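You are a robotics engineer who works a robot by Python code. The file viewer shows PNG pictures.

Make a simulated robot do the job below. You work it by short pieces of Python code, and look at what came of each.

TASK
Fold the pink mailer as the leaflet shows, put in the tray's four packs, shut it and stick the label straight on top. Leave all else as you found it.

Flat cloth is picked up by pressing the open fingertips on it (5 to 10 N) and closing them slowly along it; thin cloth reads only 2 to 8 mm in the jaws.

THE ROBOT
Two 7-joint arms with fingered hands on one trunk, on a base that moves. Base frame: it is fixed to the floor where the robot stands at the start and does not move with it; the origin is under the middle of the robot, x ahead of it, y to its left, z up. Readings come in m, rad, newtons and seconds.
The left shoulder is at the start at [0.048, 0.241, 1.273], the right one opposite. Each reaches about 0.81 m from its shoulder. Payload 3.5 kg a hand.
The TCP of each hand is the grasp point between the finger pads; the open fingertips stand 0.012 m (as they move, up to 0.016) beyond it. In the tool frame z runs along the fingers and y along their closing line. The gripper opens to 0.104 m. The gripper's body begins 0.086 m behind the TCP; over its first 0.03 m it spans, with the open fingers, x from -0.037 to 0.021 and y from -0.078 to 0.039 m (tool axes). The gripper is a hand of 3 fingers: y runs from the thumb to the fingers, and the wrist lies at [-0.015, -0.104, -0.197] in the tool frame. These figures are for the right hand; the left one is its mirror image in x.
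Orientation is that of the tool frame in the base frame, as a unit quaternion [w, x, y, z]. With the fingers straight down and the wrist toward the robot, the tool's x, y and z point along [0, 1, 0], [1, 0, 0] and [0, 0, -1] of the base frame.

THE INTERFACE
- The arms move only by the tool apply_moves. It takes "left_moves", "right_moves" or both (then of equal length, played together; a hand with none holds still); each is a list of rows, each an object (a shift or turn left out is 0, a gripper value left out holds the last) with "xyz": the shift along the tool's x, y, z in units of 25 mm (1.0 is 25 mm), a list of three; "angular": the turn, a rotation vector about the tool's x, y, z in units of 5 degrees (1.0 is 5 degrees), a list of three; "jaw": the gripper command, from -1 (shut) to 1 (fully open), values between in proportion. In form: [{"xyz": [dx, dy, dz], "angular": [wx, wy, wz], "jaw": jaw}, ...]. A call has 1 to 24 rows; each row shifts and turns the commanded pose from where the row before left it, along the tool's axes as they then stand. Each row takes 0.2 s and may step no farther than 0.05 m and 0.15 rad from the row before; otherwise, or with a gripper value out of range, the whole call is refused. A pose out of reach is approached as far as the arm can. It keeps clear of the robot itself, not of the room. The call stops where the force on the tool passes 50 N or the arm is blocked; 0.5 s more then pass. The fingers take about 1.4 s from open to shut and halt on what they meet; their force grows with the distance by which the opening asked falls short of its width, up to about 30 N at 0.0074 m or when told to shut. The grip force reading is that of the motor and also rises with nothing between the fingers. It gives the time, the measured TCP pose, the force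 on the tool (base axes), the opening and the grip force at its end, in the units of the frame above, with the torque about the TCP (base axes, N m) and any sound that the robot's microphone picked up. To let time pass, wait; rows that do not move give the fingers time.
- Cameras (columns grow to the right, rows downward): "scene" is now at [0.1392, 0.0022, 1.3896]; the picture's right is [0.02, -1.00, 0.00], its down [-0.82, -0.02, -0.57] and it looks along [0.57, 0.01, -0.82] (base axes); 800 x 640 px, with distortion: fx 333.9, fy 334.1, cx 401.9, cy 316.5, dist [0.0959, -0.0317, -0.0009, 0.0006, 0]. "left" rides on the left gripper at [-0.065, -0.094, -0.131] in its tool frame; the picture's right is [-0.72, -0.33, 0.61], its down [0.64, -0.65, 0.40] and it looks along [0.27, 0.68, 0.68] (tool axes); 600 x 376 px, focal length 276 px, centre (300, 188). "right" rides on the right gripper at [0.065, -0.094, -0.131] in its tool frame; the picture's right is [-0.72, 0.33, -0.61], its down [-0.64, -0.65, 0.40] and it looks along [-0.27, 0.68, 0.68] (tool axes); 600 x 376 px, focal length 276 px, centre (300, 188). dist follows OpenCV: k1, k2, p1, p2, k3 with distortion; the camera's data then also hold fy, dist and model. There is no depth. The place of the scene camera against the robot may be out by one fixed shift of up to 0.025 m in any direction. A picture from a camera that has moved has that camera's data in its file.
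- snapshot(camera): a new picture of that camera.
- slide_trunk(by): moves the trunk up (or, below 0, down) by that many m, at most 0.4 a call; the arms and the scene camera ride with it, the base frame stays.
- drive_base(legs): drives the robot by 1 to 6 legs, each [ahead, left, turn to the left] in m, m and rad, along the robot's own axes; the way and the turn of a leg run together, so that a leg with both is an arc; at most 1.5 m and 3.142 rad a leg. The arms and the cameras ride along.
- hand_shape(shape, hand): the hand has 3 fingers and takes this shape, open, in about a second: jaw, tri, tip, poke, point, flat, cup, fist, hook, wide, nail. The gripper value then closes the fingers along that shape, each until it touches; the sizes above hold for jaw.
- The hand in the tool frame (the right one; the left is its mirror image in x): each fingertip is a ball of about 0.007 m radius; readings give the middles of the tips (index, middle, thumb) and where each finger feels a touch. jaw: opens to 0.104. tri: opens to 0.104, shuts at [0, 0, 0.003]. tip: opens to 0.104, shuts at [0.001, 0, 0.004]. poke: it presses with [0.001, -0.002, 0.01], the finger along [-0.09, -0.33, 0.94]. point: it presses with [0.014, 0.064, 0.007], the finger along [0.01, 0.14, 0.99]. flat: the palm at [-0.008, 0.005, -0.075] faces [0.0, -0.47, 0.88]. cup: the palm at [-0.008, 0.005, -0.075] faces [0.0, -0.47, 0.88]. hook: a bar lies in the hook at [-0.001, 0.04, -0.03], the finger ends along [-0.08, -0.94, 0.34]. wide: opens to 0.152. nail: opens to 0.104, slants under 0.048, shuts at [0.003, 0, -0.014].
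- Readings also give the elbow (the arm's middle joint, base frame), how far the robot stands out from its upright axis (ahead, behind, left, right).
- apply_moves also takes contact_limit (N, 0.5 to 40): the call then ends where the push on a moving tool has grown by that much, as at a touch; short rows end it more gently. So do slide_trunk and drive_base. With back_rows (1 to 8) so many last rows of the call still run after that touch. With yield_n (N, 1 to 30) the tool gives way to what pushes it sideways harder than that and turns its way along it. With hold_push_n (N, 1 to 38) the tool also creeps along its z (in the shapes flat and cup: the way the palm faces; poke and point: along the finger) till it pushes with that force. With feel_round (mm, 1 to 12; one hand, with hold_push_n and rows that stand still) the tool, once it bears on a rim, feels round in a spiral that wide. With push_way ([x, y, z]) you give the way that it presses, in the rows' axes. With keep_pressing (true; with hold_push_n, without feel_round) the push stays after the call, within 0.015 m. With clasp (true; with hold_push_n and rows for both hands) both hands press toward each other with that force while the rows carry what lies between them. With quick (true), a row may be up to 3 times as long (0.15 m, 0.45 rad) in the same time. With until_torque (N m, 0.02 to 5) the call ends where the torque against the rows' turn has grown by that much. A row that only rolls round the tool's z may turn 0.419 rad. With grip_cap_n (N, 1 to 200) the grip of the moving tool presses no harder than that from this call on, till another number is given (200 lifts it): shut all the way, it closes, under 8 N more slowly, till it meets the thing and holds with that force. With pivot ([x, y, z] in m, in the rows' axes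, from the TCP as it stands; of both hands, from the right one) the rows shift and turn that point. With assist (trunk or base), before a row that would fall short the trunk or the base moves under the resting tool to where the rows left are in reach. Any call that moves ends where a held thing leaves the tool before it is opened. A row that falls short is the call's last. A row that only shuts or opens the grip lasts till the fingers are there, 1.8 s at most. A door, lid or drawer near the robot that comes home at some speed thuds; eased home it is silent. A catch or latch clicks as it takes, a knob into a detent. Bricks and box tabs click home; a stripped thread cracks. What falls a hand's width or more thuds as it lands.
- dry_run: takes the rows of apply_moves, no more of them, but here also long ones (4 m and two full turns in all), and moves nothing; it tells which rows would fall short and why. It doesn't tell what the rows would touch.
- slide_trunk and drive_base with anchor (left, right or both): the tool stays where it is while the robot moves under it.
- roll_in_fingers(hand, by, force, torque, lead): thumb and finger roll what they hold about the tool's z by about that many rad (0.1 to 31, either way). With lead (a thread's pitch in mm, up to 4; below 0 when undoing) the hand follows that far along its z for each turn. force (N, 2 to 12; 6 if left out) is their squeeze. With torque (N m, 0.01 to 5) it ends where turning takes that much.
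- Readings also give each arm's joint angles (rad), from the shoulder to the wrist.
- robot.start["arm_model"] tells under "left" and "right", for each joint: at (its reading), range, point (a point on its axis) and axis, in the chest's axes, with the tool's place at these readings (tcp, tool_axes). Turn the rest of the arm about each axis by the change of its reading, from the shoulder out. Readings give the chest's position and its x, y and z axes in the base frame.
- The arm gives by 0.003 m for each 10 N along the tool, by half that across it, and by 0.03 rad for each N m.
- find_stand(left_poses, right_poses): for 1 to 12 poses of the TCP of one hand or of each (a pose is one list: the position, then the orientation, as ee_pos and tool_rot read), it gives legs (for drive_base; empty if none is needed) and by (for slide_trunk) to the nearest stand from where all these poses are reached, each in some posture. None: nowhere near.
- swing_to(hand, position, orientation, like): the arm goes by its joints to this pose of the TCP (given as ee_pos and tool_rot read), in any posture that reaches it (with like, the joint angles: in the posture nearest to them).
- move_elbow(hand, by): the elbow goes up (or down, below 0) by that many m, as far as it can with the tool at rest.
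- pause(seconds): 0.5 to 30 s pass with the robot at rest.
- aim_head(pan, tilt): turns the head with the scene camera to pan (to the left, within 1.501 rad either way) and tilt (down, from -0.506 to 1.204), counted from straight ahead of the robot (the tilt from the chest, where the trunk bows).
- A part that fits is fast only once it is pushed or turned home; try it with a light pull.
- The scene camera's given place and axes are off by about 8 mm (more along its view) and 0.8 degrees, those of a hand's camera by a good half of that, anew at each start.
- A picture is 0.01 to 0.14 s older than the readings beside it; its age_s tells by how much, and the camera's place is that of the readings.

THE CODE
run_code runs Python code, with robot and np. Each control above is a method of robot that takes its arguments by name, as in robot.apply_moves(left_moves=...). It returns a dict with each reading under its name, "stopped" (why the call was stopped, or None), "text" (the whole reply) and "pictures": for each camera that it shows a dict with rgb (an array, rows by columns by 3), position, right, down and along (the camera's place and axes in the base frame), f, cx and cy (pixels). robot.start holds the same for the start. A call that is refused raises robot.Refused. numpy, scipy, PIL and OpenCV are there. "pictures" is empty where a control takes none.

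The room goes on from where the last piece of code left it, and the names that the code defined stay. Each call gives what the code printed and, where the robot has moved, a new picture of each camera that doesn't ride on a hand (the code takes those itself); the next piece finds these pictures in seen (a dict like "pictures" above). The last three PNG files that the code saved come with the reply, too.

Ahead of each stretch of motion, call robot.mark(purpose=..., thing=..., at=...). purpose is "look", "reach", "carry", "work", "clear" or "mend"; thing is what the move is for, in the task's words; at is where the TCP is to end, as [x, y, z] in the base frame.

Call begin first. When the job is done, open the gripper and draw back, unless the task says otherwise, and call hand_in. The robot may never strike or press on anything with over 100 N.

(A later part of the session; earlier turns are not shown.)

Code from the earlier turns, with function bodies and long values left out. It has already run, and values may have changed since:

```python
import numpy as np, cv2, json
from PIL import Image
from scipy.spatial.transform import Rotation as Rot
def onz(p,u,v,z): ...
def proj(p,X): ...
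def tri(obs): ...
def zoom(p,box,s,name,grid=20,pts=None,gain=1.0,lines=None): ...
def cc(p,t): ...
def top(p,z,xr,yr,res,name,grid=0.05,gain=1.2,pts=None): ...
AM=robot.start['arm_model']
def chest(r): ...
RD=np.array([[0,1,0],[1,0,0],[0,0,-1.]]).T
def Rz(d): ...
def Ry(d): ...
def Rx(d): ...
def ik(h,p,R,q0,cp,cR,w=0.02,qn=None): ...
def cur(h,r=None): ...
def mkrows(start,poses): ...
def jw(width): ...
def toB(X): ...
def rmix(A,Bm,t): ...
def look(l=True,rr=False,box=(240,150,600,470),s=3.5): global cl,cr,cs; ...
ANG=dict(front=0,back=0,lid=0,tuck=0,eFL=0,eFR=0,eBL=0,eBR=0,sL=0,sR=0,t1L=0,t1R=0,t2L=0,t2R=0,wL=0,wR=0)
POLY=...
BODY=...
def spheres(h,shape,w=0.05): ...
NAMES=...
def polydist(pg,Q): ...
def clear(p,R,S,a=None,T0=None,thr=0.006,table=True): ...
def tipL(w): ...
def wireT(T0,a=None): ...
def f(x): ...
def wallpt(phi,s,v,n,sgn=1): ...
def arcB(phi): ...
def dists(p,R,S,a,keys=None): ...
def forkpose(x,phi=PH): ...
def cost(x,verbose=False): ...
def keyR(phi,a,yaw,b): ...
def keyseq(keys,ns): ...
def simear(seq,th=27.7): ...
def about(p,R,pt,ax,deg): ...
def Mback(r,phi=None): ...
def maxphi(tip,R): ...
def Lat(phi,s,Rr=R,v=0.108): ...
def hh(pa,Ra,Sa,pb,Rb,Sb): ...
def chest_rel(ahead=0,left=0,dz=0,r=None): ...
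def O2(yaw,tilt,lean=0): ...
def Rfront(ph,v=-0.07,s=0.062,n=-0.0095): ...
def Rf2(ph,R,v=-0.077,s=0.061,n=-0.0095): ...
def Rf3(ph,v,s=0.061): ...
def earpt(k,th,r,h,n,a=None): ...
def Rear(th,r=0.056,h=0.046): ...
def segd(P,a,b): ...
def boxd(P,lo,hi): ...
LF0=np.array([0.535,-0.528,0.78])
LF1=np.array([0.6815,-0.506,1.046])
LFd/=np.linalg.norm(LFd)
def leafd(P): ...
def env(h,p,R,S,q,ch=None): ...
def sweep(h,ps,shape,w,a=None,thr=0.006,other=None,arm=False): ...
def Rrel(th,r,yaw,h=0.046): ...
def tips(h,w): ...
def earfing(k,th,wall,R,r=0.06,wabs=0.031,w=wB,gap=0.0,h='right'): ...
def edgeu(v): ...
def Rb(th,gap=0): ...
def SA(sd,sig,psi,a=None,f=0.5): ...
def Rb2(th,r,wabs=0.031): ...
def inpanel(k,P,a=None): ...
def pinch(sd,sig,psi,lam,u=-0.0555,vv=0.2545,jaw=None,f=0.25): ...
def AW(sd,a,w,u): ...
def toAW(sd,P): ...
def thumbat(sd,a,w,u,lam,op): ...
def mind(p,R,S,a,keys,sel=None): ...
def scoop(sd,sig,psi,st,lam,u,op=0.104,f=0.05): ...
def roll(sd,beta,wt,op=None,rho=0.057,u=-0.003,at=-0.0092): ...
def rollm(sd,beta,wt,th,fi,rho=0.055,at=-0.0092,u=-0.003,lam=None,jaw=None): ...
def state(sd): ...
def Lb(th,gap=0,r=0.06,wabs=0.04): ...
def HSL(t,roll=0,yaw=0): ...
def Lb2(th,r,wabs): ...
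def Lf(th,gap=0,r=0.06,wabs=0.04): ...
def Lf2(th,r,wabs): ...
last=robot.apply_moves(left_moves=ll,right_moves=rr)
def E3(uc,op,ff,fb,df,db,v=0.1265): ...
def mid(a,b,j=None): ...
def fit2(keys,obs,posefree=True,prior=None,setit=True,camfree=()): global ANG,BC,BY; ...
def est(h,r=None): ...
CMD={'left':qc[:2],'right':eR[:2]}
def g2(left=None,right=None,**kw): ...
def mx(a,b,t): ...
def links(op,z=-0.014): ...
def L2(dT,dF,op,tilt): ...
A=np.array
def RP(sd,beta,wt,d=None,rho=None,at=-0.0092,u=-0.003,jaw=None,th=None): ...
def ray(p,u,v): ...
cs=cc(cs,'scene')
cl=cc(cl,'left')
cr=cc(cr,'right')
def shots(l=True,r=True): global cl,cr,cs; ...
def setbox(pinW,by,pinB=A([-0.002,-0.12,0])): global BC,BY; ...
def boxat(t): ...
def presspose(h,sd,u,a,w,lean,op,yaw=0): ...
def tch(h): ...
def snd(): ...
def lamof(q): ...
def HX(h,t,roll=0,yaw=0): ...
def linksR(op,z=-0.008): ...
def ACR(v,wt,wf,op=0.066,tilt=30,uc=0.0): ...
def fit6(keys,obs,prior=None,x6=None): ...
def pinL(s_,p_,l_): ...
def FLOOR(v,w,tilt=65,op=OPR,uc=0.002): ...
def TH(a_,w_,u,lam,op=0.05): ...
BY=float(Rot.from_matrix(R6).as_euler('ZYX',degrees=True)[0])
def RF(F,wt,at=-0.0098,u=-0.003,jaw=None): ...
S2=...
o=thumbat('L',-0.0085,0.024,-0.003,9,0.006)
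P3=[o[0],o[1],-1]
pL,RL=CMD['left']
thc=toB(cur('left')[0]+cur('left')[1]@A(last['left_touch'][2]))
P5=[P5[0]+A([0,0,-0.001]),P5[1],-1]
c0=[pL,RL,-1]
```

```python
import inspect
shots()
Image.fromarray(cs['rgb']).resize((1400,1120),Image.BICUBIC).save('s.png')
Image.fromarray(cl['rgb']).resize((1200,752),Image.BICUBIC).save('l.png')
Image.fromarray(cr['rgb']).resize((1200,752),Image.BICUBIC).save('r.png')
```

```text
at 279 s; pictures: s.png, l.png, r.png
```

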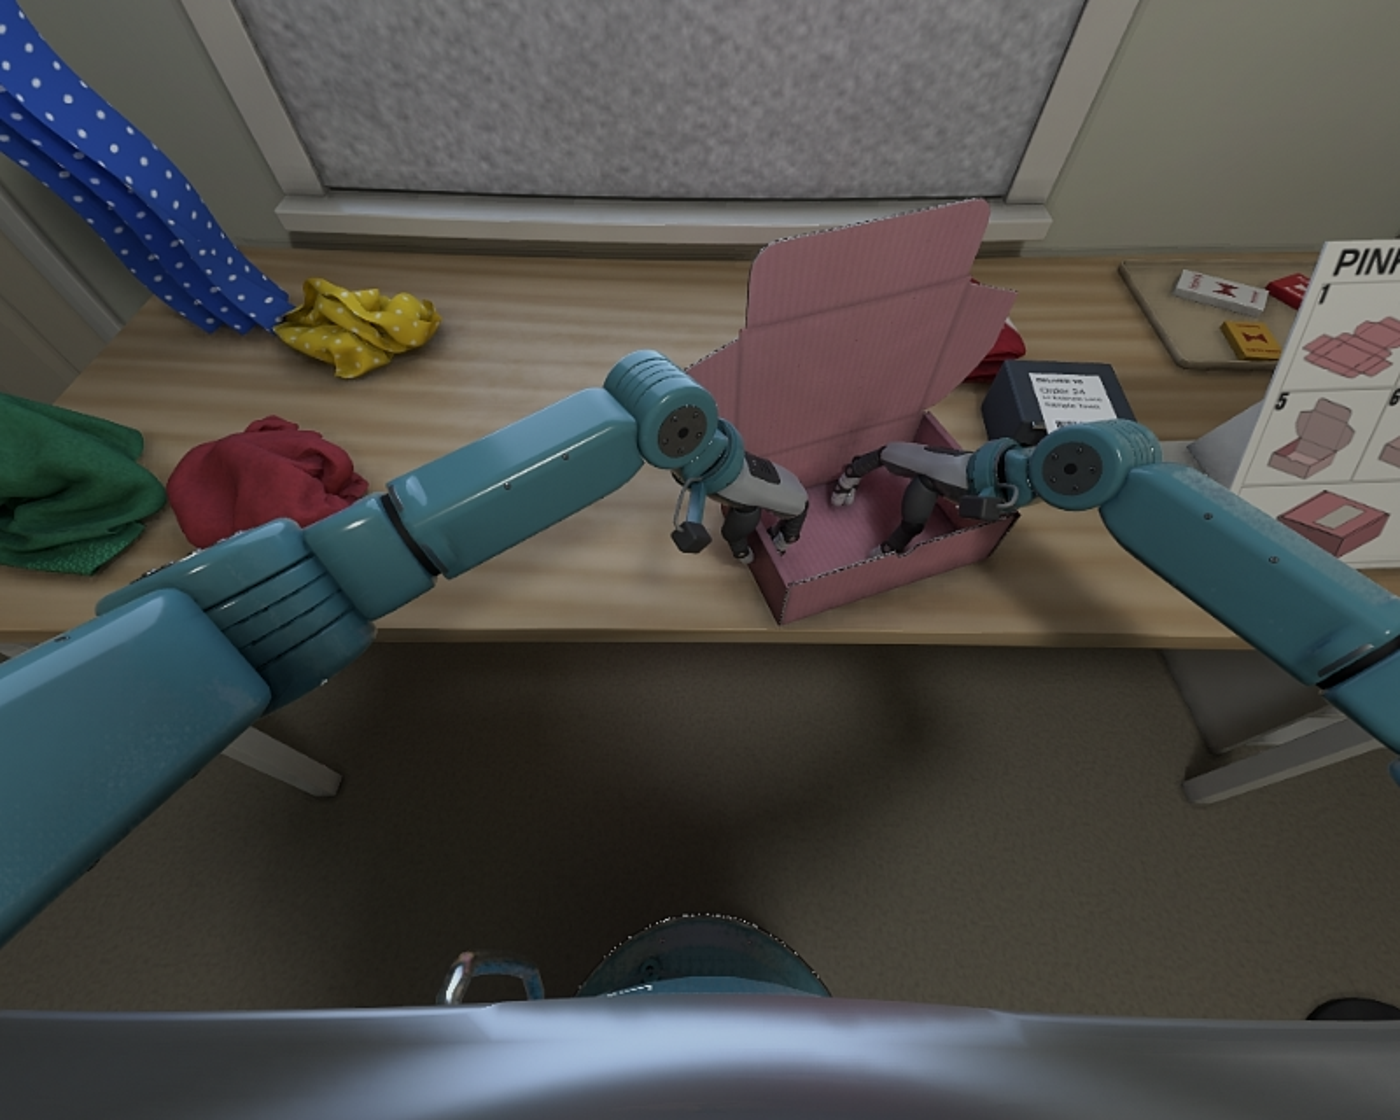

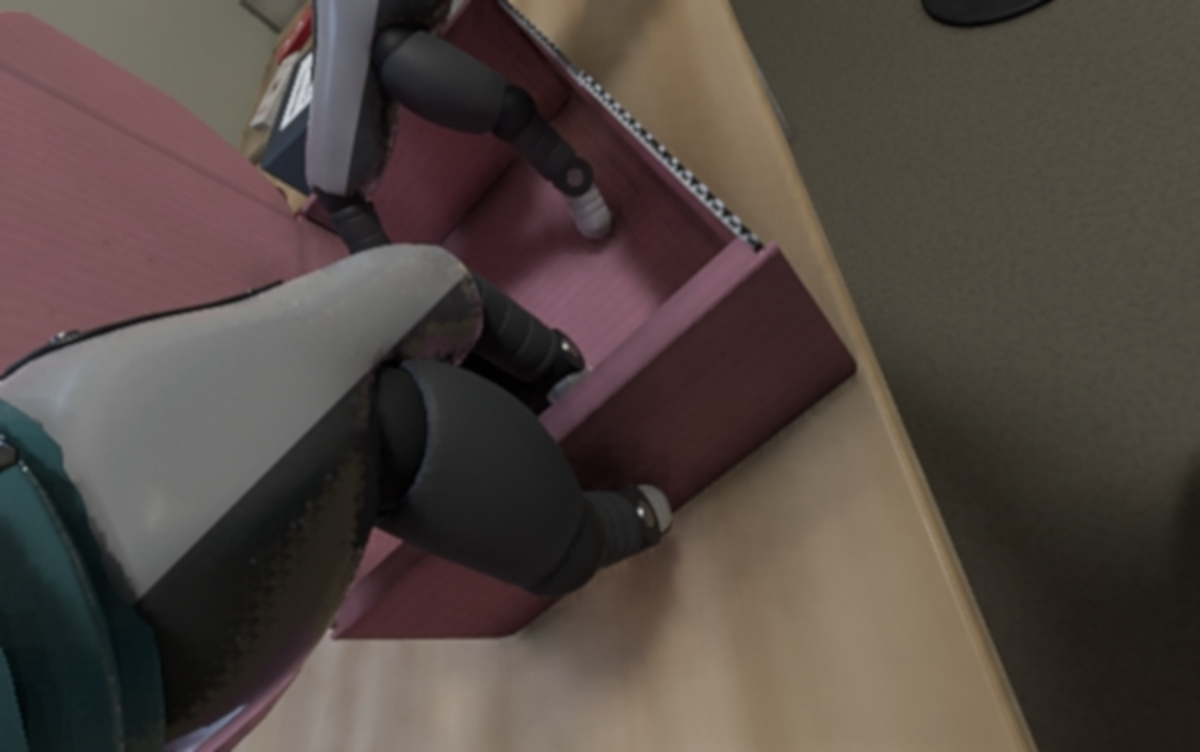

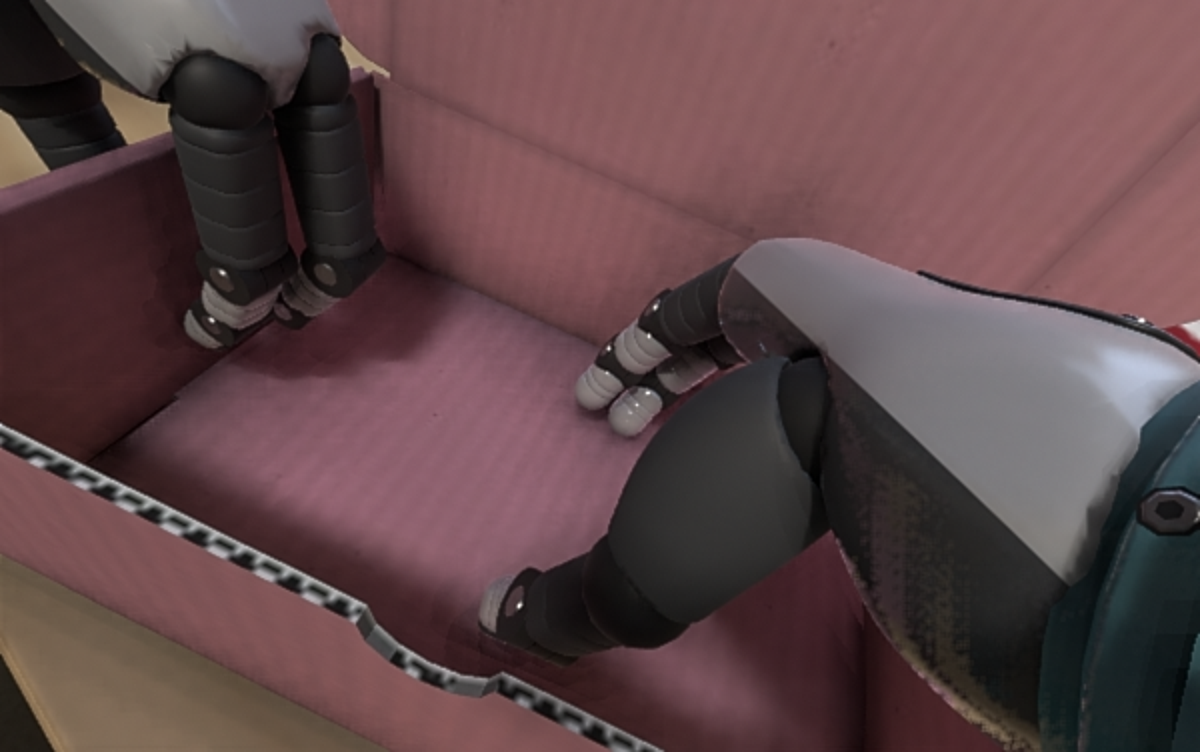

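```python
ANG.update(sL=90,sR=90,t1L=90,t1R=90,t2L=90,t2R=90,eFL=90,eBL=90)
print({k:(v if k not in('pictures','text','arm_model') else '..') for k,v in robot.start.items()})
print(robot.start['arm_model'])
for k in('wL','tuck','lid','back','front'): print(k,np.round(POLY[k],4).tolist())
print(BODY); print(NAMES)
```

```text
{'stopped': None, 'text': '..', 'time': 0.0, 'left_ee_pos': [0.4167, 0.1216, 0.9424], 'left_tool_rot': [-0.001, 0.707, 0.707, 0.0], 'left_ft_force': [0.5, 0.2, 0.1], 'left_moment': [0.02, 0.0, -0.04], 'left_gripper_width': 0.1036, 'left_finger_force': 0.1, 'left_shape': 'jaw', 'left_fingertips': [[-0.0055, 0.0587, 0.0029], [0.0115, 0.0591, 0.0038], [0.0008, -0.0579, 0.0015]], 'left_joint angles': [0.267, 0.173, -0.52, 2.204, -0.087, -1.723, 0.525], 'left_elbow': [0.1285, 0.2782, 0.9811], 'right_ee_pos': [0.3185, -0.1371, 0.928], 'right_tool_rot': [0.0, 0.707, 0.707, 0.0], 'right_ft_force': [0.9, 0.1, -0.2], 'right_moment': [0.02, 0.02, -0.04], 'right_gripper_width': 0.1035, 'right_finger_force': 0.0, 'right_shape': 'jaw', 'right_fingertips': [[0.0056, 0.0589, 0.0023], [-0.0109, 0.0589, 0.0043], [0.0001, -0.0595, 0.0027]], 'right_joint angles': [-0.11, 0.182, -0.515, 2.499, -0.264, -1.677, 0.452], 'right_elbow': [0.0197, -0.2828, 0.9734], 'trunk travel left (down, up)': [-0.368, 0.386], 'robot x, y, heading': [0.0005, 0.0013, 0.002], 'stands out': [0.493, 0.24, 0.345, 0.351], 'chest position': [0.0282, 0.0, 1.2751], 'chest axes': [[0.9969, 0.0, -0.0793], [0.0, 1.0, 0.0], [0.0793, 0.0, 0.9969]], 'head pan, tilt': [0.024, 0.962], 'pictures': '..', 'arm_model': '..'}
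{'left': {'at': [0.26651, 0.17314, -0.51941, 2.20435, -0.08692, -1.72316, 0.52569], 'range': [[-1.15192, 2.96706], [-0.40143, 2.56563], [-2.56563, 2.56563], [0.03491, 2.51327], [-2.86234, 2.86234], [-2.00713, 2.00713], [-3.00197, 3.00197]], 'point': [[0.02, 0.1735, 0.0], [0.02, 0.2405, 0.0], [0.0435, 0.2561, -0.086], [0.123, 0.2785, -0.2824], [0.1917, 0.2299, -0.2413], [0.2938, 0.136, -0.1125], [0.3303, 0.1361, -0.1537]], 'axis': [[0.0, -1.0, 0.0], [0.9647, 0.0, 0.2634], [-0.2595, -0.1724, 0.9502], [-0.4394, -0.8552, -0.2751], [-0.5395, 0.496, -0.6803], [-0.3754, -0.865, -0.333], [-0.6631, -0.0004, 0.7486]], 'slides': [False, False, False, False, False, False, False], 'tcp': [0.4135, 0.121, -0.3009], 'tool_axes': [[-0.0003, 1.0, 0.0004], [0.9969, 0.0002, 0.079], [0.079, 0.0004, -0.9969]]}, 'right': {'at': [-0.10996, 0.18186, -0.51435, 2.50001, -0.26267, -1.67796, 0.45169], 'range': [[-1.15192, 2.96706], [-0.40143, 2.56563], [-2.56563, 2.56563], [0.03491, 2.51327], [-2.86234, 2.86234], [-2.00713, 2.00713], [-3.00197, 3.00197]], 'point': [[0.02, -0.1735, 0.0], [0.02, -0.2405, 0.0], [0.0102, -0.2569, -0.0885], [0.012, -0.2812, -0.3001], [0.0832, -0.2344, -0.2612], [0.1965, -0.1522, -0.1338], [0.233, -0.1521, -0.175]], 'axis': [[0.0, -1.0, 0.0], [-0.994, 0.0, 0.1098], [-0.108, -0.1808, -0.9776], [0.5063, -0.8563, 0.1025], [0.5986, 0.4345, 0.673], [0.3277, -0.8994, 0.2892], [0.6628, 0.0007, -0.7488]], 'slides': [False, False, False, False, False, False, False], 'tcp': [0.3161, -0.1369, -0.3222], 'tool_axes': [[-0.0009, 1.0, 0.0002], [0.9969, 0.0009, 0.0787], [0.0787, 0.0002, -0.9969]]}}
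wL [[0.152, 0.111], [0.156, 0.125], [0.17, 0.145], [0.19, 0.161], [0.215, 0.175], [0.275, 0.175], [0.297, 0.111]]
tuck [[0.304, 0.107], [0.357, 0.106], [0.37, 0.093], [0.37, -0.093], [0.357, -0.106], [0.304, -0.107]]
lid [[0.1505, 0.111], [0.304, 0.111], [0.304, -0.111], [0.1505, -0.111]]
back [[0.0787, 0.1193], [0.1505, 0.1193], [0.1505, -0.1193], [0.0787, -0.1193]]
front [[-0.0787, 0.1193], [-0.1525, 0.1193], [-0.1525, -0.1193], [-0.0787, -0.1193]]
[(-0.004, 0.02, -0.09, 0.021), (-0.008, 0.0, -0.105, 0.025), (-0.012, -0.025, -0.12, 0.026), (-0.015, -0.055, -0.14, 0.035), (-0.015, -0.08, -0.168, 0.036), (-0.015, -0.104, -0.197, 0.05), (0.068, -0.102, -0.139, 0.02), (0.035, -0.08, -0.142, 0.008)]
['i0', 'i1', 'i2', 'i3', 'i4', 'i5', 'i6', 'i7', 'i8', 'i9', 'm0', 'm1', 'm2', 'm3', 'm4', 'm5', 'm6', 'm7', 'm8', 'm9', 't0', 't1', 't2', 't3', 't4', 't5', 't6', 't7', 't8', 't9', 'knuck', 'palm1', 'palm2', 'flange', 'neck', 'wrist', 'cam', 'brk']
at 279 s; pictures: none, as the robot has not moved
```

```python
def quat(R):
    q=Rot.from_matrix(R).as_quat(); return [float(q[3]),*map(float,q[:3])]
def W(yaw=0,lean=0,roll=0): return Rz(yaw)@Ry(-lean)@Rx(roll)@RD
def pose(p,R): return [float(x) for x in p]+quat(R)
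for h in('right','left'):
  for nm,p in(('white',(1.04,-0.76,0.795)),('red',(1.07,-0.87,0.795)),('yellow',(0.92,-0.75,0.795))):
    for lean in(0,25):
        try:
            r=robot.find_stand(**{h+'_poses':[pose(p,W(-30,lean))]})
            print(h,nm,lean,{k:v for k,v in r.items() if k in('legs','by')}, r['text'][:200] if nm=='white' and lean==0 else '')
        except Exception as e: print(h,nm,lean,e)
```

```text
right white 0 {'legs': [[0.3, -0.45, 0.0], [0.0, 0.0, 0.524]], 'by': 0.0} legs: [[0.3, -0.45, 0.0], [0.0, 0.0, 0.524]]
by: 0.0
right white 25 {'legs': [[0.3, -0.375, 0.0], [0.0, 0.0, 0.524]], 'by': 0.0} 
right red 0 {'legs': [[0.3, -0.525, 0.0], [0.0, 0.0, 1.047]], 'by': -0.1} 
right red 25 {'legs': [[0.225, -0.525, 0.0], [0.0, 0.0, 0.524]], 'by': -0.1} 
right yellow 0 {'legs': [[0.3, -0.375, 0.0]], 'by': 0.0} 
right yellow 25 {'legs': [[0.225, -0.225, 0.0]], 'by': -0.1} 
left white 0 {'legs': [[0.3, -0.45, 0.0], [0.0, 0.0, -1.047]], 'by': -0.1} legs: [[0.3, -0.45, 0.0], [0.0, 0.0, -1.047]]
by: -0.1
left white 25 {'legs': [[0.3, -0.375, 0.0], [0.0, 0.0, -1.047]], 'by': -0.1} 
left red 0 {'legs': [[0.3, -0.6, 0.0], [0.0, 0.0, -1.047]], 'by': -0.1} 
left red 25 {'legs': [[0.3, -0.525, 0.0], [0.0, 0.0, -1.047]], 'by': -0.1} 
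left yellow 0 {'legs': [[0.3, -0.675, 0.0], [0.0, 0.0, -0.262]], 'by': 0.0} 
left yellow 25 {'legs': [[0.15, -0.45, 0.0], [0.0, 0.0, -0.524]], 'by': -0.2}
at 279 s; pictures: scene
```

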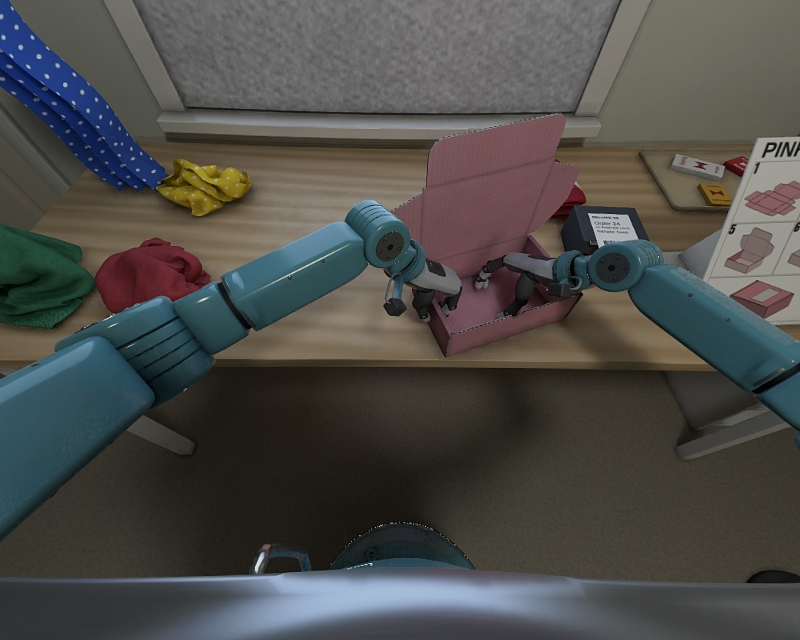

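```python
cs_front=cs
robot.mark(purpose='look',thing="tray's four packs",at=[float(x) for x in cur('right')[0]])
last=robot.aim_head(pan=-0.72,tilt=0.62)
shots(False,False); cT1=cs
Image.fromarray(cs['rgb']).resize((1400,1120),Image.BICUBIC).save('s.png')
print(cs['position'],cs['along'])
for px in((680,455),(678,447),(800,405),(195,450)): print(onz(cs_front,*px,0.0).round(3),onz(cs_front,*px,0.03).round(3))
for z in(0.1,0.2,0.3,0.4,0.6): print(z,onz(cs_front,405,521,z).round(3),onz(cs_front,333,567,z).round(3),onz(cs_front,474,568,z).round(3))
```

```text
[ 0.1668 -0.0992  1.3435] [ 0.6259 -0.5193 -0.5818]
[ 0.523 -1.022 -0.   ] [ 0.515 -0.999  0.03 ]
[ 0.551 -1.027  0.   ] [ 0.542 -1.004  0.03 ]
[ 0.738 -1.55   0.   ] [ 0.725 -1.515  0.03 ]
[0.457 0.719 0.   ] [0.45  0.702 0.03 ]
0.1 [ 0.255 -0.044  0.1  ] [0.141 0.155 0.1  ] [ 0.156 -0.242  0.1  ]
0.2 [ 0.248 -0.043  0.2  ] [0.143 0.14  0.2  ] [ 0.157 -0.225  0.2  ]
0.3 [ 0.24  -0.041  0.3  ] [0.145 0.125 0.3  ] [ 0.157 -0.207  0.3  ]
0.4 [ 0.233 -0.04   0.4  ] [0.147 0.11  0.4  ] [ 0.158 -0.189  0.4  ]
0.6 [ 0.218 -0.037  0.6  ] [0.152 0.08  0.6  ] [ 0.16  -0.153  0.6  ]
at 281 s; pictures: scene, s.png
```

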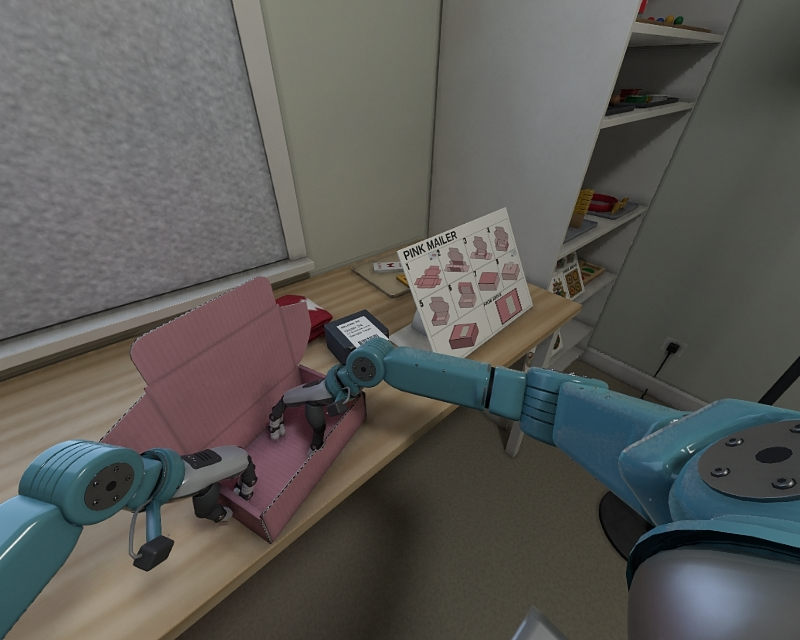

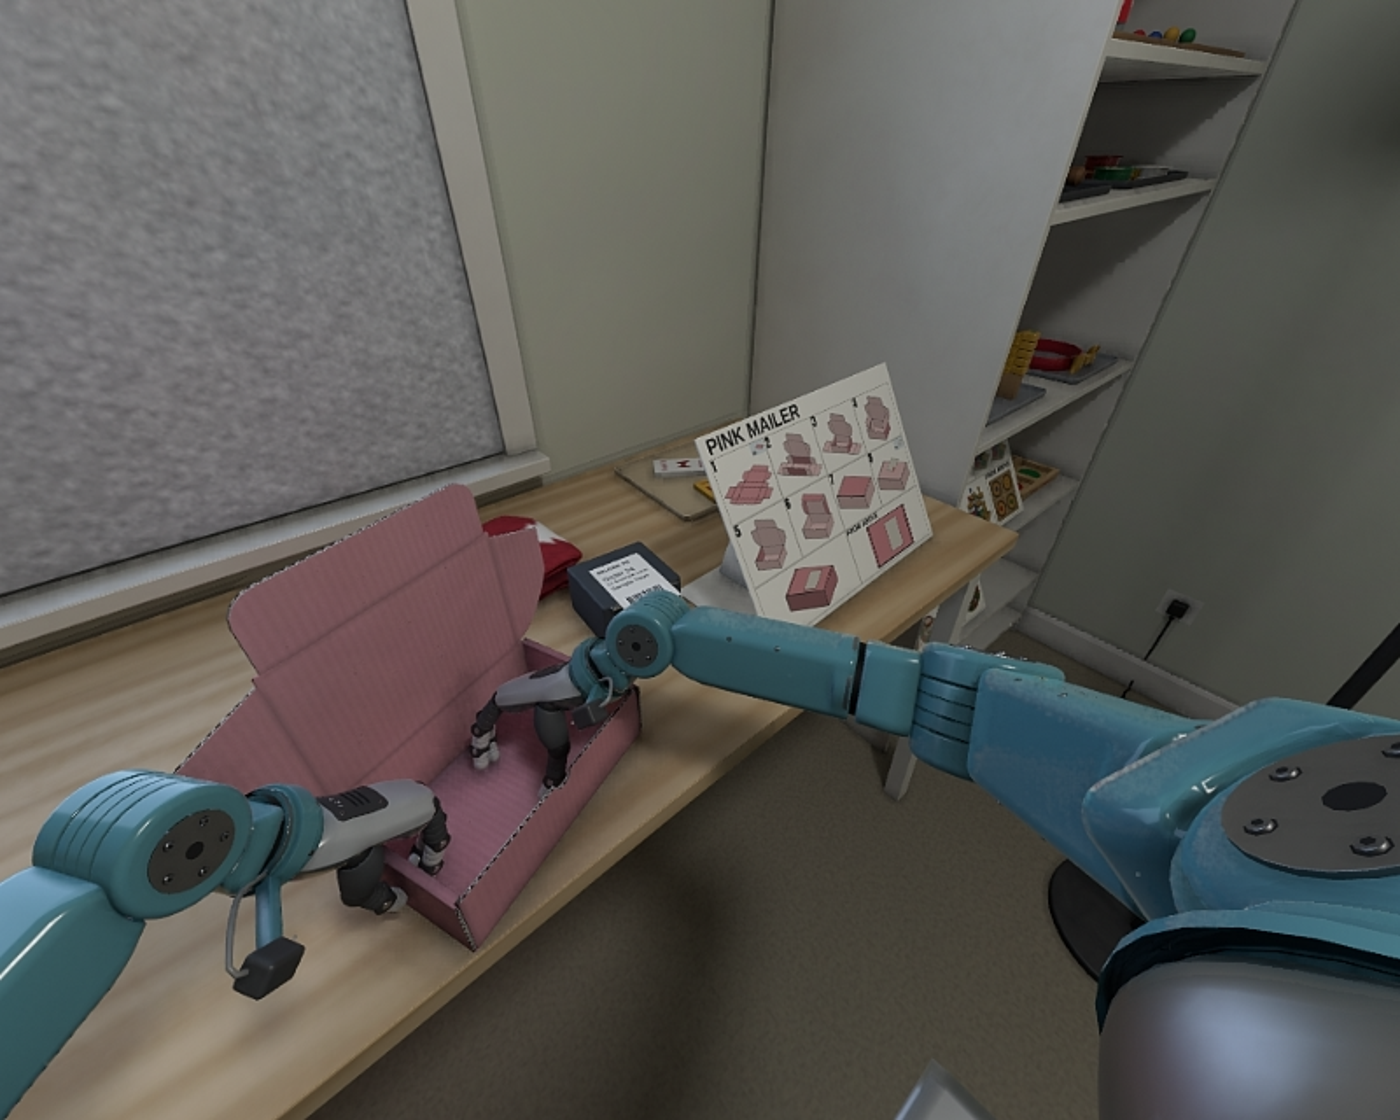

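```python
print('lamp',onz(cT1,600,505,0.02).round(2),onz(cT1,625,558,0.02).round(2), 'table corner',onz(cT1,581,305,0.78).round(3))
print(robot.find_stand(right_poses=[pose((1.5,-0.1,0.9),W(0,0))])['text'])
bx,by_,bh=last['robot x, y, heading']
def RB(x,y,z): return A([bx,by_,0])+Rz(np.degrees(bh))@A([x,y,z])
def probe(z,R,y=0.0,x0=0.30,x1=0.06,n=17):
    s=cur('right')
    ps=[[A([0.45,-0.25,0.95]),rmix(s[1],R,0.5),None],[RB(x0+0.05,y-0.05,z),R,None]]+[[RB(x,y,z),R,None] for x in np.linspace(x0,x1,n)]
    r=robot.dry_run(right_moves=mkrows(s,ps)); print(z,r['text'])
probe(0.76,W(120,0))
```

```text
lamp [ 0.19 -1.1   0.02] [ 0.07 -0.99  0.02] table corner [ 0.485 -1.061  0.78 ]
legs: None
by: None
0.76 right hand would fall short: row 14, 15, 16, 17, 18, 19 (row 14: the arm would meet the robot's body; short by 0.004 m and 0.0 rad; no clear posture reaches the last pose from here; it does with the base -0.071 m ahead and 0.071 to the left; with assist the robot looks for a place from which the rows are in reach)
right fingertips at the last pose, as now bent (base frame): [[0.044, -0.011, 0.762], [0.059, -0.002, 0.761], [0.09, -0.078, 0.762]]
at 281 s; pictures: scene
```

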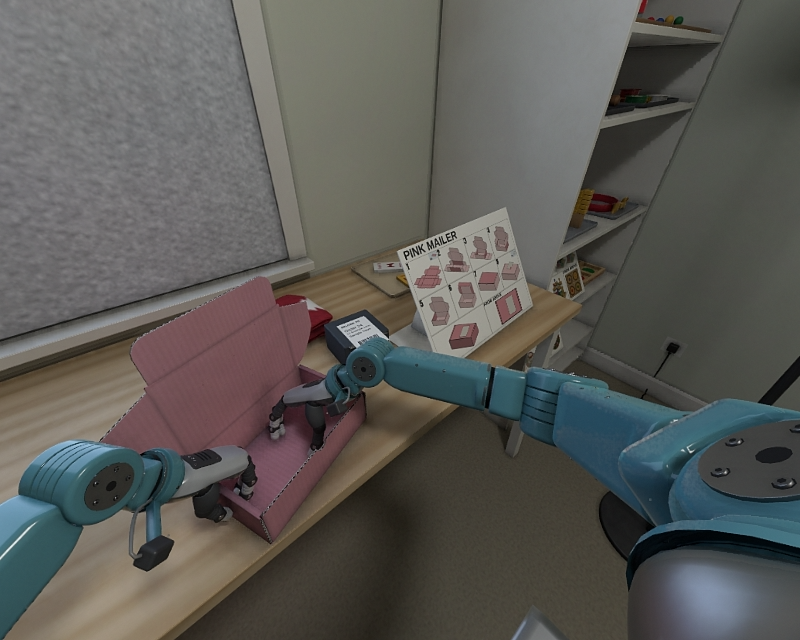

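```python
import re
def probe2(z,az,lean=0,r0=0.30,r1=0.06,n=21):
    s=cur('right'); d=A([np.cos(np.radians(az)),np.sin(np.radians(az))]); R=W(np.degrees(bh)+az+90,lean)
    rs=np.linspace(r0,r1,n)
    ps=[[A([0.45,-0.25,0.95]),rmix(s[1],R,0.5),None],[RB(*(d*(r0+0.03)),z),R,None]]+[[RB(*(d*x),z),R,None] for x in rs]
    r=robot.dry_run(right_moves=mkrows(s,ps)); m=re.search(r'\(row (\d+): ([^;]*); short by ([\d.]+)',r['text'])
    if m: print(z,az,'row',m.group(1),'r=%.3f'%(rs[max(0,int(m.group(1))-3)]+float(m.group(3))),m.group(2))
    else: print(z,az,r['text'][:80])
for z in(0.72,0.78,0.84,0.92,1.0):
    for az in(0,-30,-60): probe2(z,az)
for p in((1.12,-0.1,1.0),(1.2,-0.3,1.1),(1.3,-0.3,1.1),(-1.2,0,0.9)):
    r=robot.find_stand(right_poses=[pose(p,W(0,30))]); print(p,r['legs'],r['by'])
```

```text
0.72 0 row 16 r=0.150 the arm would meet the robot's body
0.72 -30 row 16 r=0.147 the arm would meet the robot's body
0.72 -60 row 18 r=0.126 the arm would meet the robot's body
0.78 0 row 12 r=0.203 the arm would meet the robot's body
0.78 -30 row 7 r=0.266 joint 4 at its end (1 is at the shoulder)
0.78 -60 row 2 r=0.505 joint 4 at its end (1 is at the shoulder)
0.84 0 row 9 r=0.240 the arm would meet the robot's body
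0.84 -30 row 2 r=0.313 joint 4 at its end (1 is at the shoulder)
0.84 -60 row 2 r=0.501 joint 4 at its end (1 is at the shoulder)
0.92 0 row 8 r=0.254 the arm would meet the robot's body
0.92 -30 row 2 r=0.349 joint 4 at its end (1 is at the shoulder)
0.92 -60 row 2 r=0.494 joint 4 at its end (1 is at the shoulder)
1.0 0 row 9 r=0.240 joint 4 at its end (1 is at the shoulder)
1.0 -30 row 2 r=0.358 joint 4 at its end (1 is at the shoulder)
1.0 -60 row 2 r=0.501 joint 4 at its end (1 is at the shoulder)
(1.12, -0.1, 1.0) [[0.3, 0.0, 0.0], [0.0, 0.0, 0.524]] 0.0
(1.2, -0.3, 1.1) [[0.3, -0.15, 0.0], [0.0, 0.0, 1.047]] 0.0
(1.3, -0.3, 1.1) [[0.3, -0.225, 0.0], [0.0, 0.0, 1.047]] 0.0
(-1.2, 0, 0.9) [[-0.9, 0.3, 0.0], [0.0, 0.0, -0.524]] 0.0
at 281 s; pictures: scene
```

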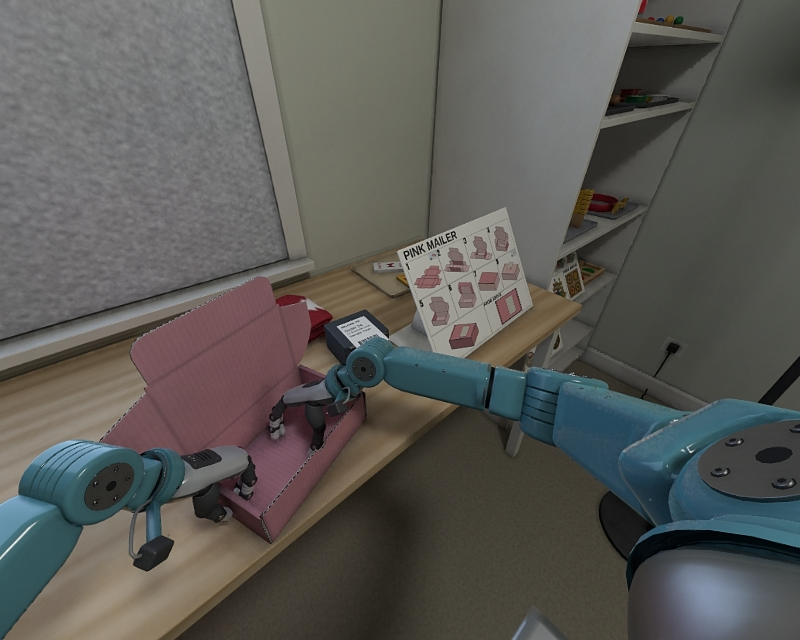

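```python
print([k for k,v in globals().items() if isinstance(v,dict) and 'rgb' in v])
s0=cc(robot.start['pictures']['scene'],'scene')
top(s0,0.80,(0.8,1.2),(-1.08,-0.58),0.0005,'a.png',gain=1.5)
top(cs_front,0.80,(0.8,1.2),(-1.08,-0.58),0.0005,'b.png',gain=1.5)
zoom(cT1,(330,190,600,380),4.5,'c.png',pts=[(0.535,-0.528,0.78),(0.68,-0.506,1.046)],gain=1.3)
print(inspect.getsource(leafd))
```

```text
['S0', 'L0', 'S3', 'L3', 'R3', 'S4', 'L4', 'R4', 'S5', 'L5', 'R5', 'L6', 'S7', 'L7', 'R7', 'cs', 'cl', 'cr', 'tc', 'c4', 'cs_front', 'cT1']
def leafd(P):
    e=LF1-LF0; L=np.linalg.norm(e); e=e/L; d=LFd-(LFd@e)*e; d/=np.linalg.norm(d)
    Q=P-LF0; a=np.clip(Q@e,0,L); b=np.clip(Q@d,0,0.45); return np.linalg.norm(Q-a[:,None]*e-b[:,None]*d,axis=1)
at 281 s; pictures: a.png, b.png, c.png
```

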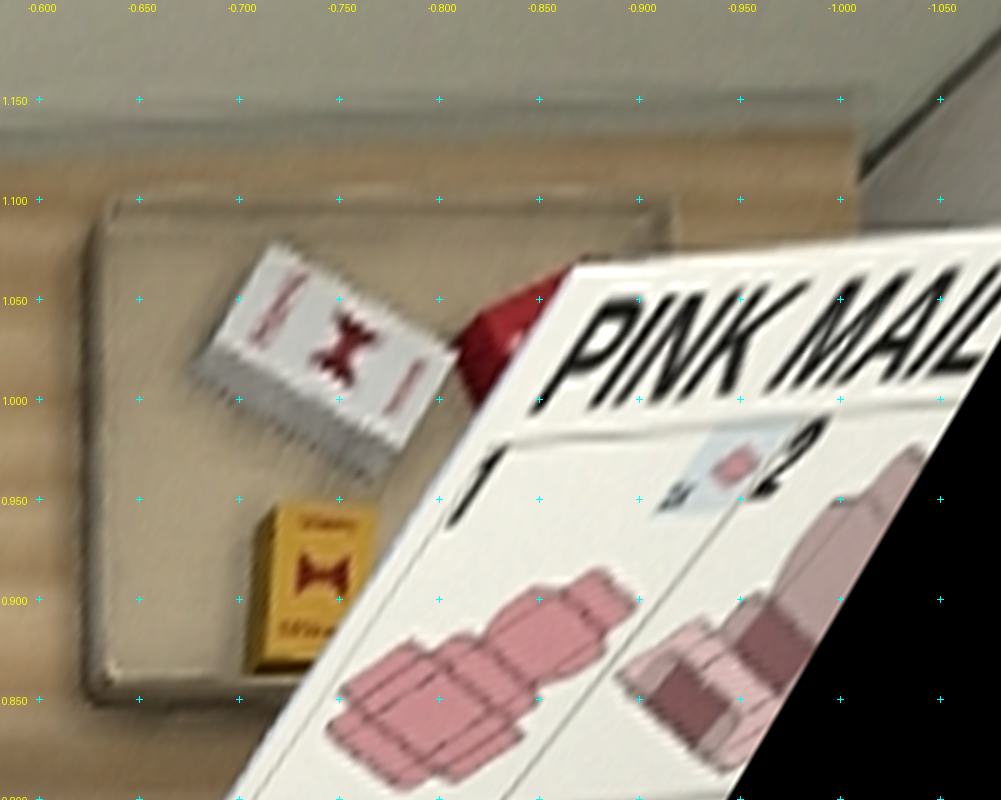

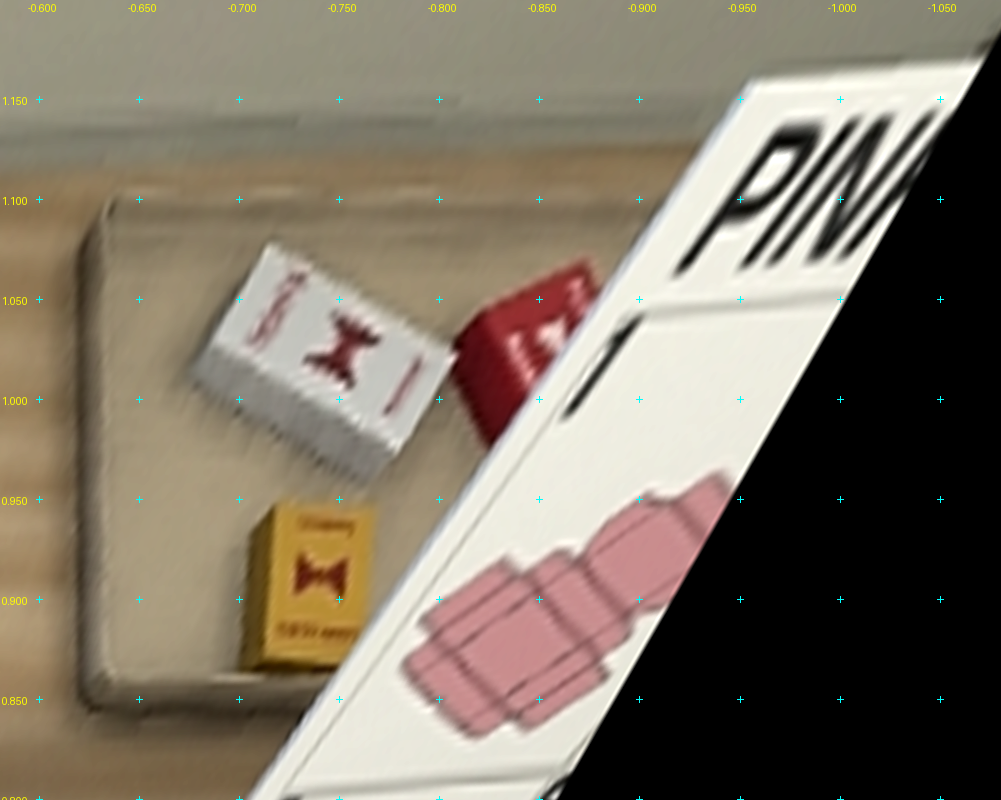

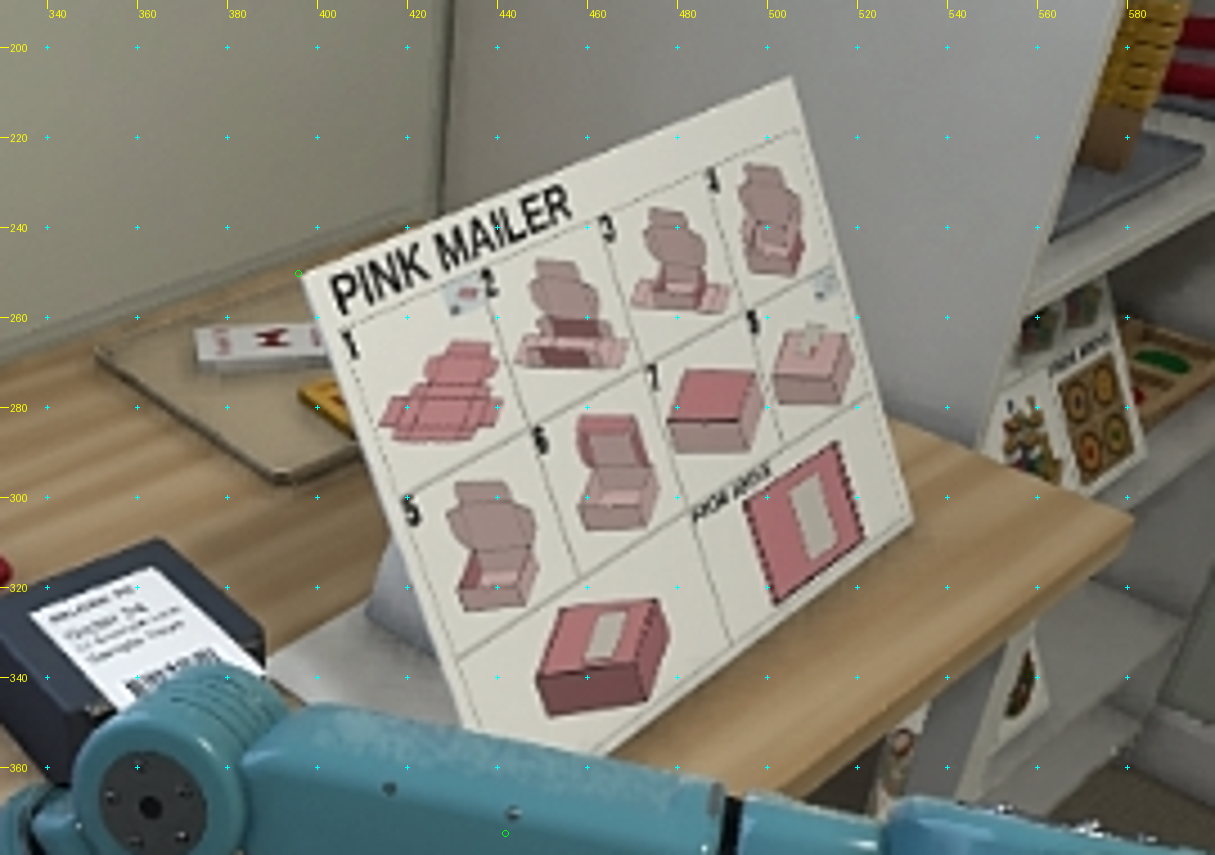

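```python
print('LF',LF0,LF1,LFd)
pBR=onz(cT1,533,306,0.78); print('leaf BR',pBR.round(3))
print('TL',tri([(cT1,396.5,250.5),(cs_front,757,138),(s0,*proj(s0,[(1.067,-0.868,0.80)])[0])]))
print('TR',proj(cT1,[pBR+(LF1-LF0)]))
print('stand',onz(cT1,389,335,0.785).round(3),onz(cT1,411,322,0.785).round(3),onz(cT1,411,326,0.785).round(3))
def CH(x,y,hd,s):
    pit=max(0,0.0794-0.727*s); Rc=Rz(hd)@Ry(np.degrees(pit))
    return A([x,y,1.2751+s])+Rz(hd)@A([0.3565*np.sin(pit),0,0]),Rc
print(CH(bx,by_,np.degrees(bh),-0.091),chest(last))
import time
t=time.time(); ik('left',A([0.6,0,0.9]),W(0),last['left_joint angles'],*chest(last)); print(time.time()-t)
```

```text
LF [ 0.535 -0.528  0.78 ] [ 0.6815 -0.506   1.046 ] [ 0.1203 -0.9927  0.    ]
leaf BR [ 0.57  -0.946  0.78 ]
TL (array([ 0.686 , -0.5125,  1.0423]), [0.0005, 0.0002, 0.0005])
TR [[505.5779 206.0421]]
stand [ 0.723 -0.517  0.785] [ 0.731 -0.601  0.785] [ 0.717 -0.589  0.785]
(array([ 0.0654, -0.0411,  1.1841]), array([[ 0.9887, -0.038 ,  0.1449],
       [ 0.0376,  0.9993,  0.0055],
       [-0.145 ,  0.    ,  0.9894]])) (array([ 0.0652, -0.0391,  1.1841]), array([[ 0.9889, -0.0356,  0.1443],
       [ 0.0352,  0.9994,  0.0051],
       [-0.1444,  0.    ,  0.9895]]))
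0.23099040985107422
at 281 s; pictures: none, as the robot has not moved
```

```python
def zero(h):
    m=AM[h]; R=np.eye(3); t=np.zeros(3); pts=[];axs=[]
    for i in range(7):
        p=A(m['point'][i]); a=A(m['axis'][i]); a=a/np.linalg.norm(a)
        pts.append(R@p+t); axs.append(R@a)
        Ri=Rot.from_rotvec(a*(0-m['at'][i])).as_matrix(); t=R@(p-Ri@p)+t; R=R@Ri
    return A(pts),A(axs),R@A(m['tcp'])+t,R@A(m['tool_axes']).T
for h in('left','right'):
    for x in zero(h): print(np.round(x,3).tolist())
```

```text
[[0.02, 0.174, 0.0], [0.02, 0.24, 0.0], [0.02, 0.241, -0.091], [0.049, 0.241, -0.302], [0.02, 0.241, -0.391], [0.02, 0.241, -0.58], [0.02, 0.241, -0.635]]
[[0.0, -1.0, 0.0], [1.0, 0.0, 0.0], [-0.0, -0.0, 1.0], [0.0, -1.0, -0.0], [-0.0, -0.0, 1.0], [0.0, -1.0, -0.0], [-0.0, -0.0, 1.0]]
[-0.015, 0.225, -0.8]
[[-0.0, 0.799, -0.602], [1.0, 0.0, 0.0], [0.0, -0.602, -0.799]]
[[0.02, -0.174, 0.0], [0.02, -0.24, 0.0], [0.02, -0.241, -0.091], [0.049, -0.241, -0.302], [0.02, -0.241, -0.391], [0.02, -0.241, -0.58], [0.02, -0.241, -0.635]]
[[0.0, -1.0, 0.0], [-1.0, 0.0, 0.0], [-0.0, 0.0, -1.0], [-0.0, -1.0, 0.0], [-0.0, 0.0, -1.0], [0.0, -1.0, -0.0], [-0.0, -0.0, -1.0]]
[-0.015, -0.225, -0.8]
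[[0.0, 0.799, -0.602], [1.0, -0.0, 0.0], [0.0, -0.602, -0.799]]
at 281 s; pictures: none, as the robot has not moved
```

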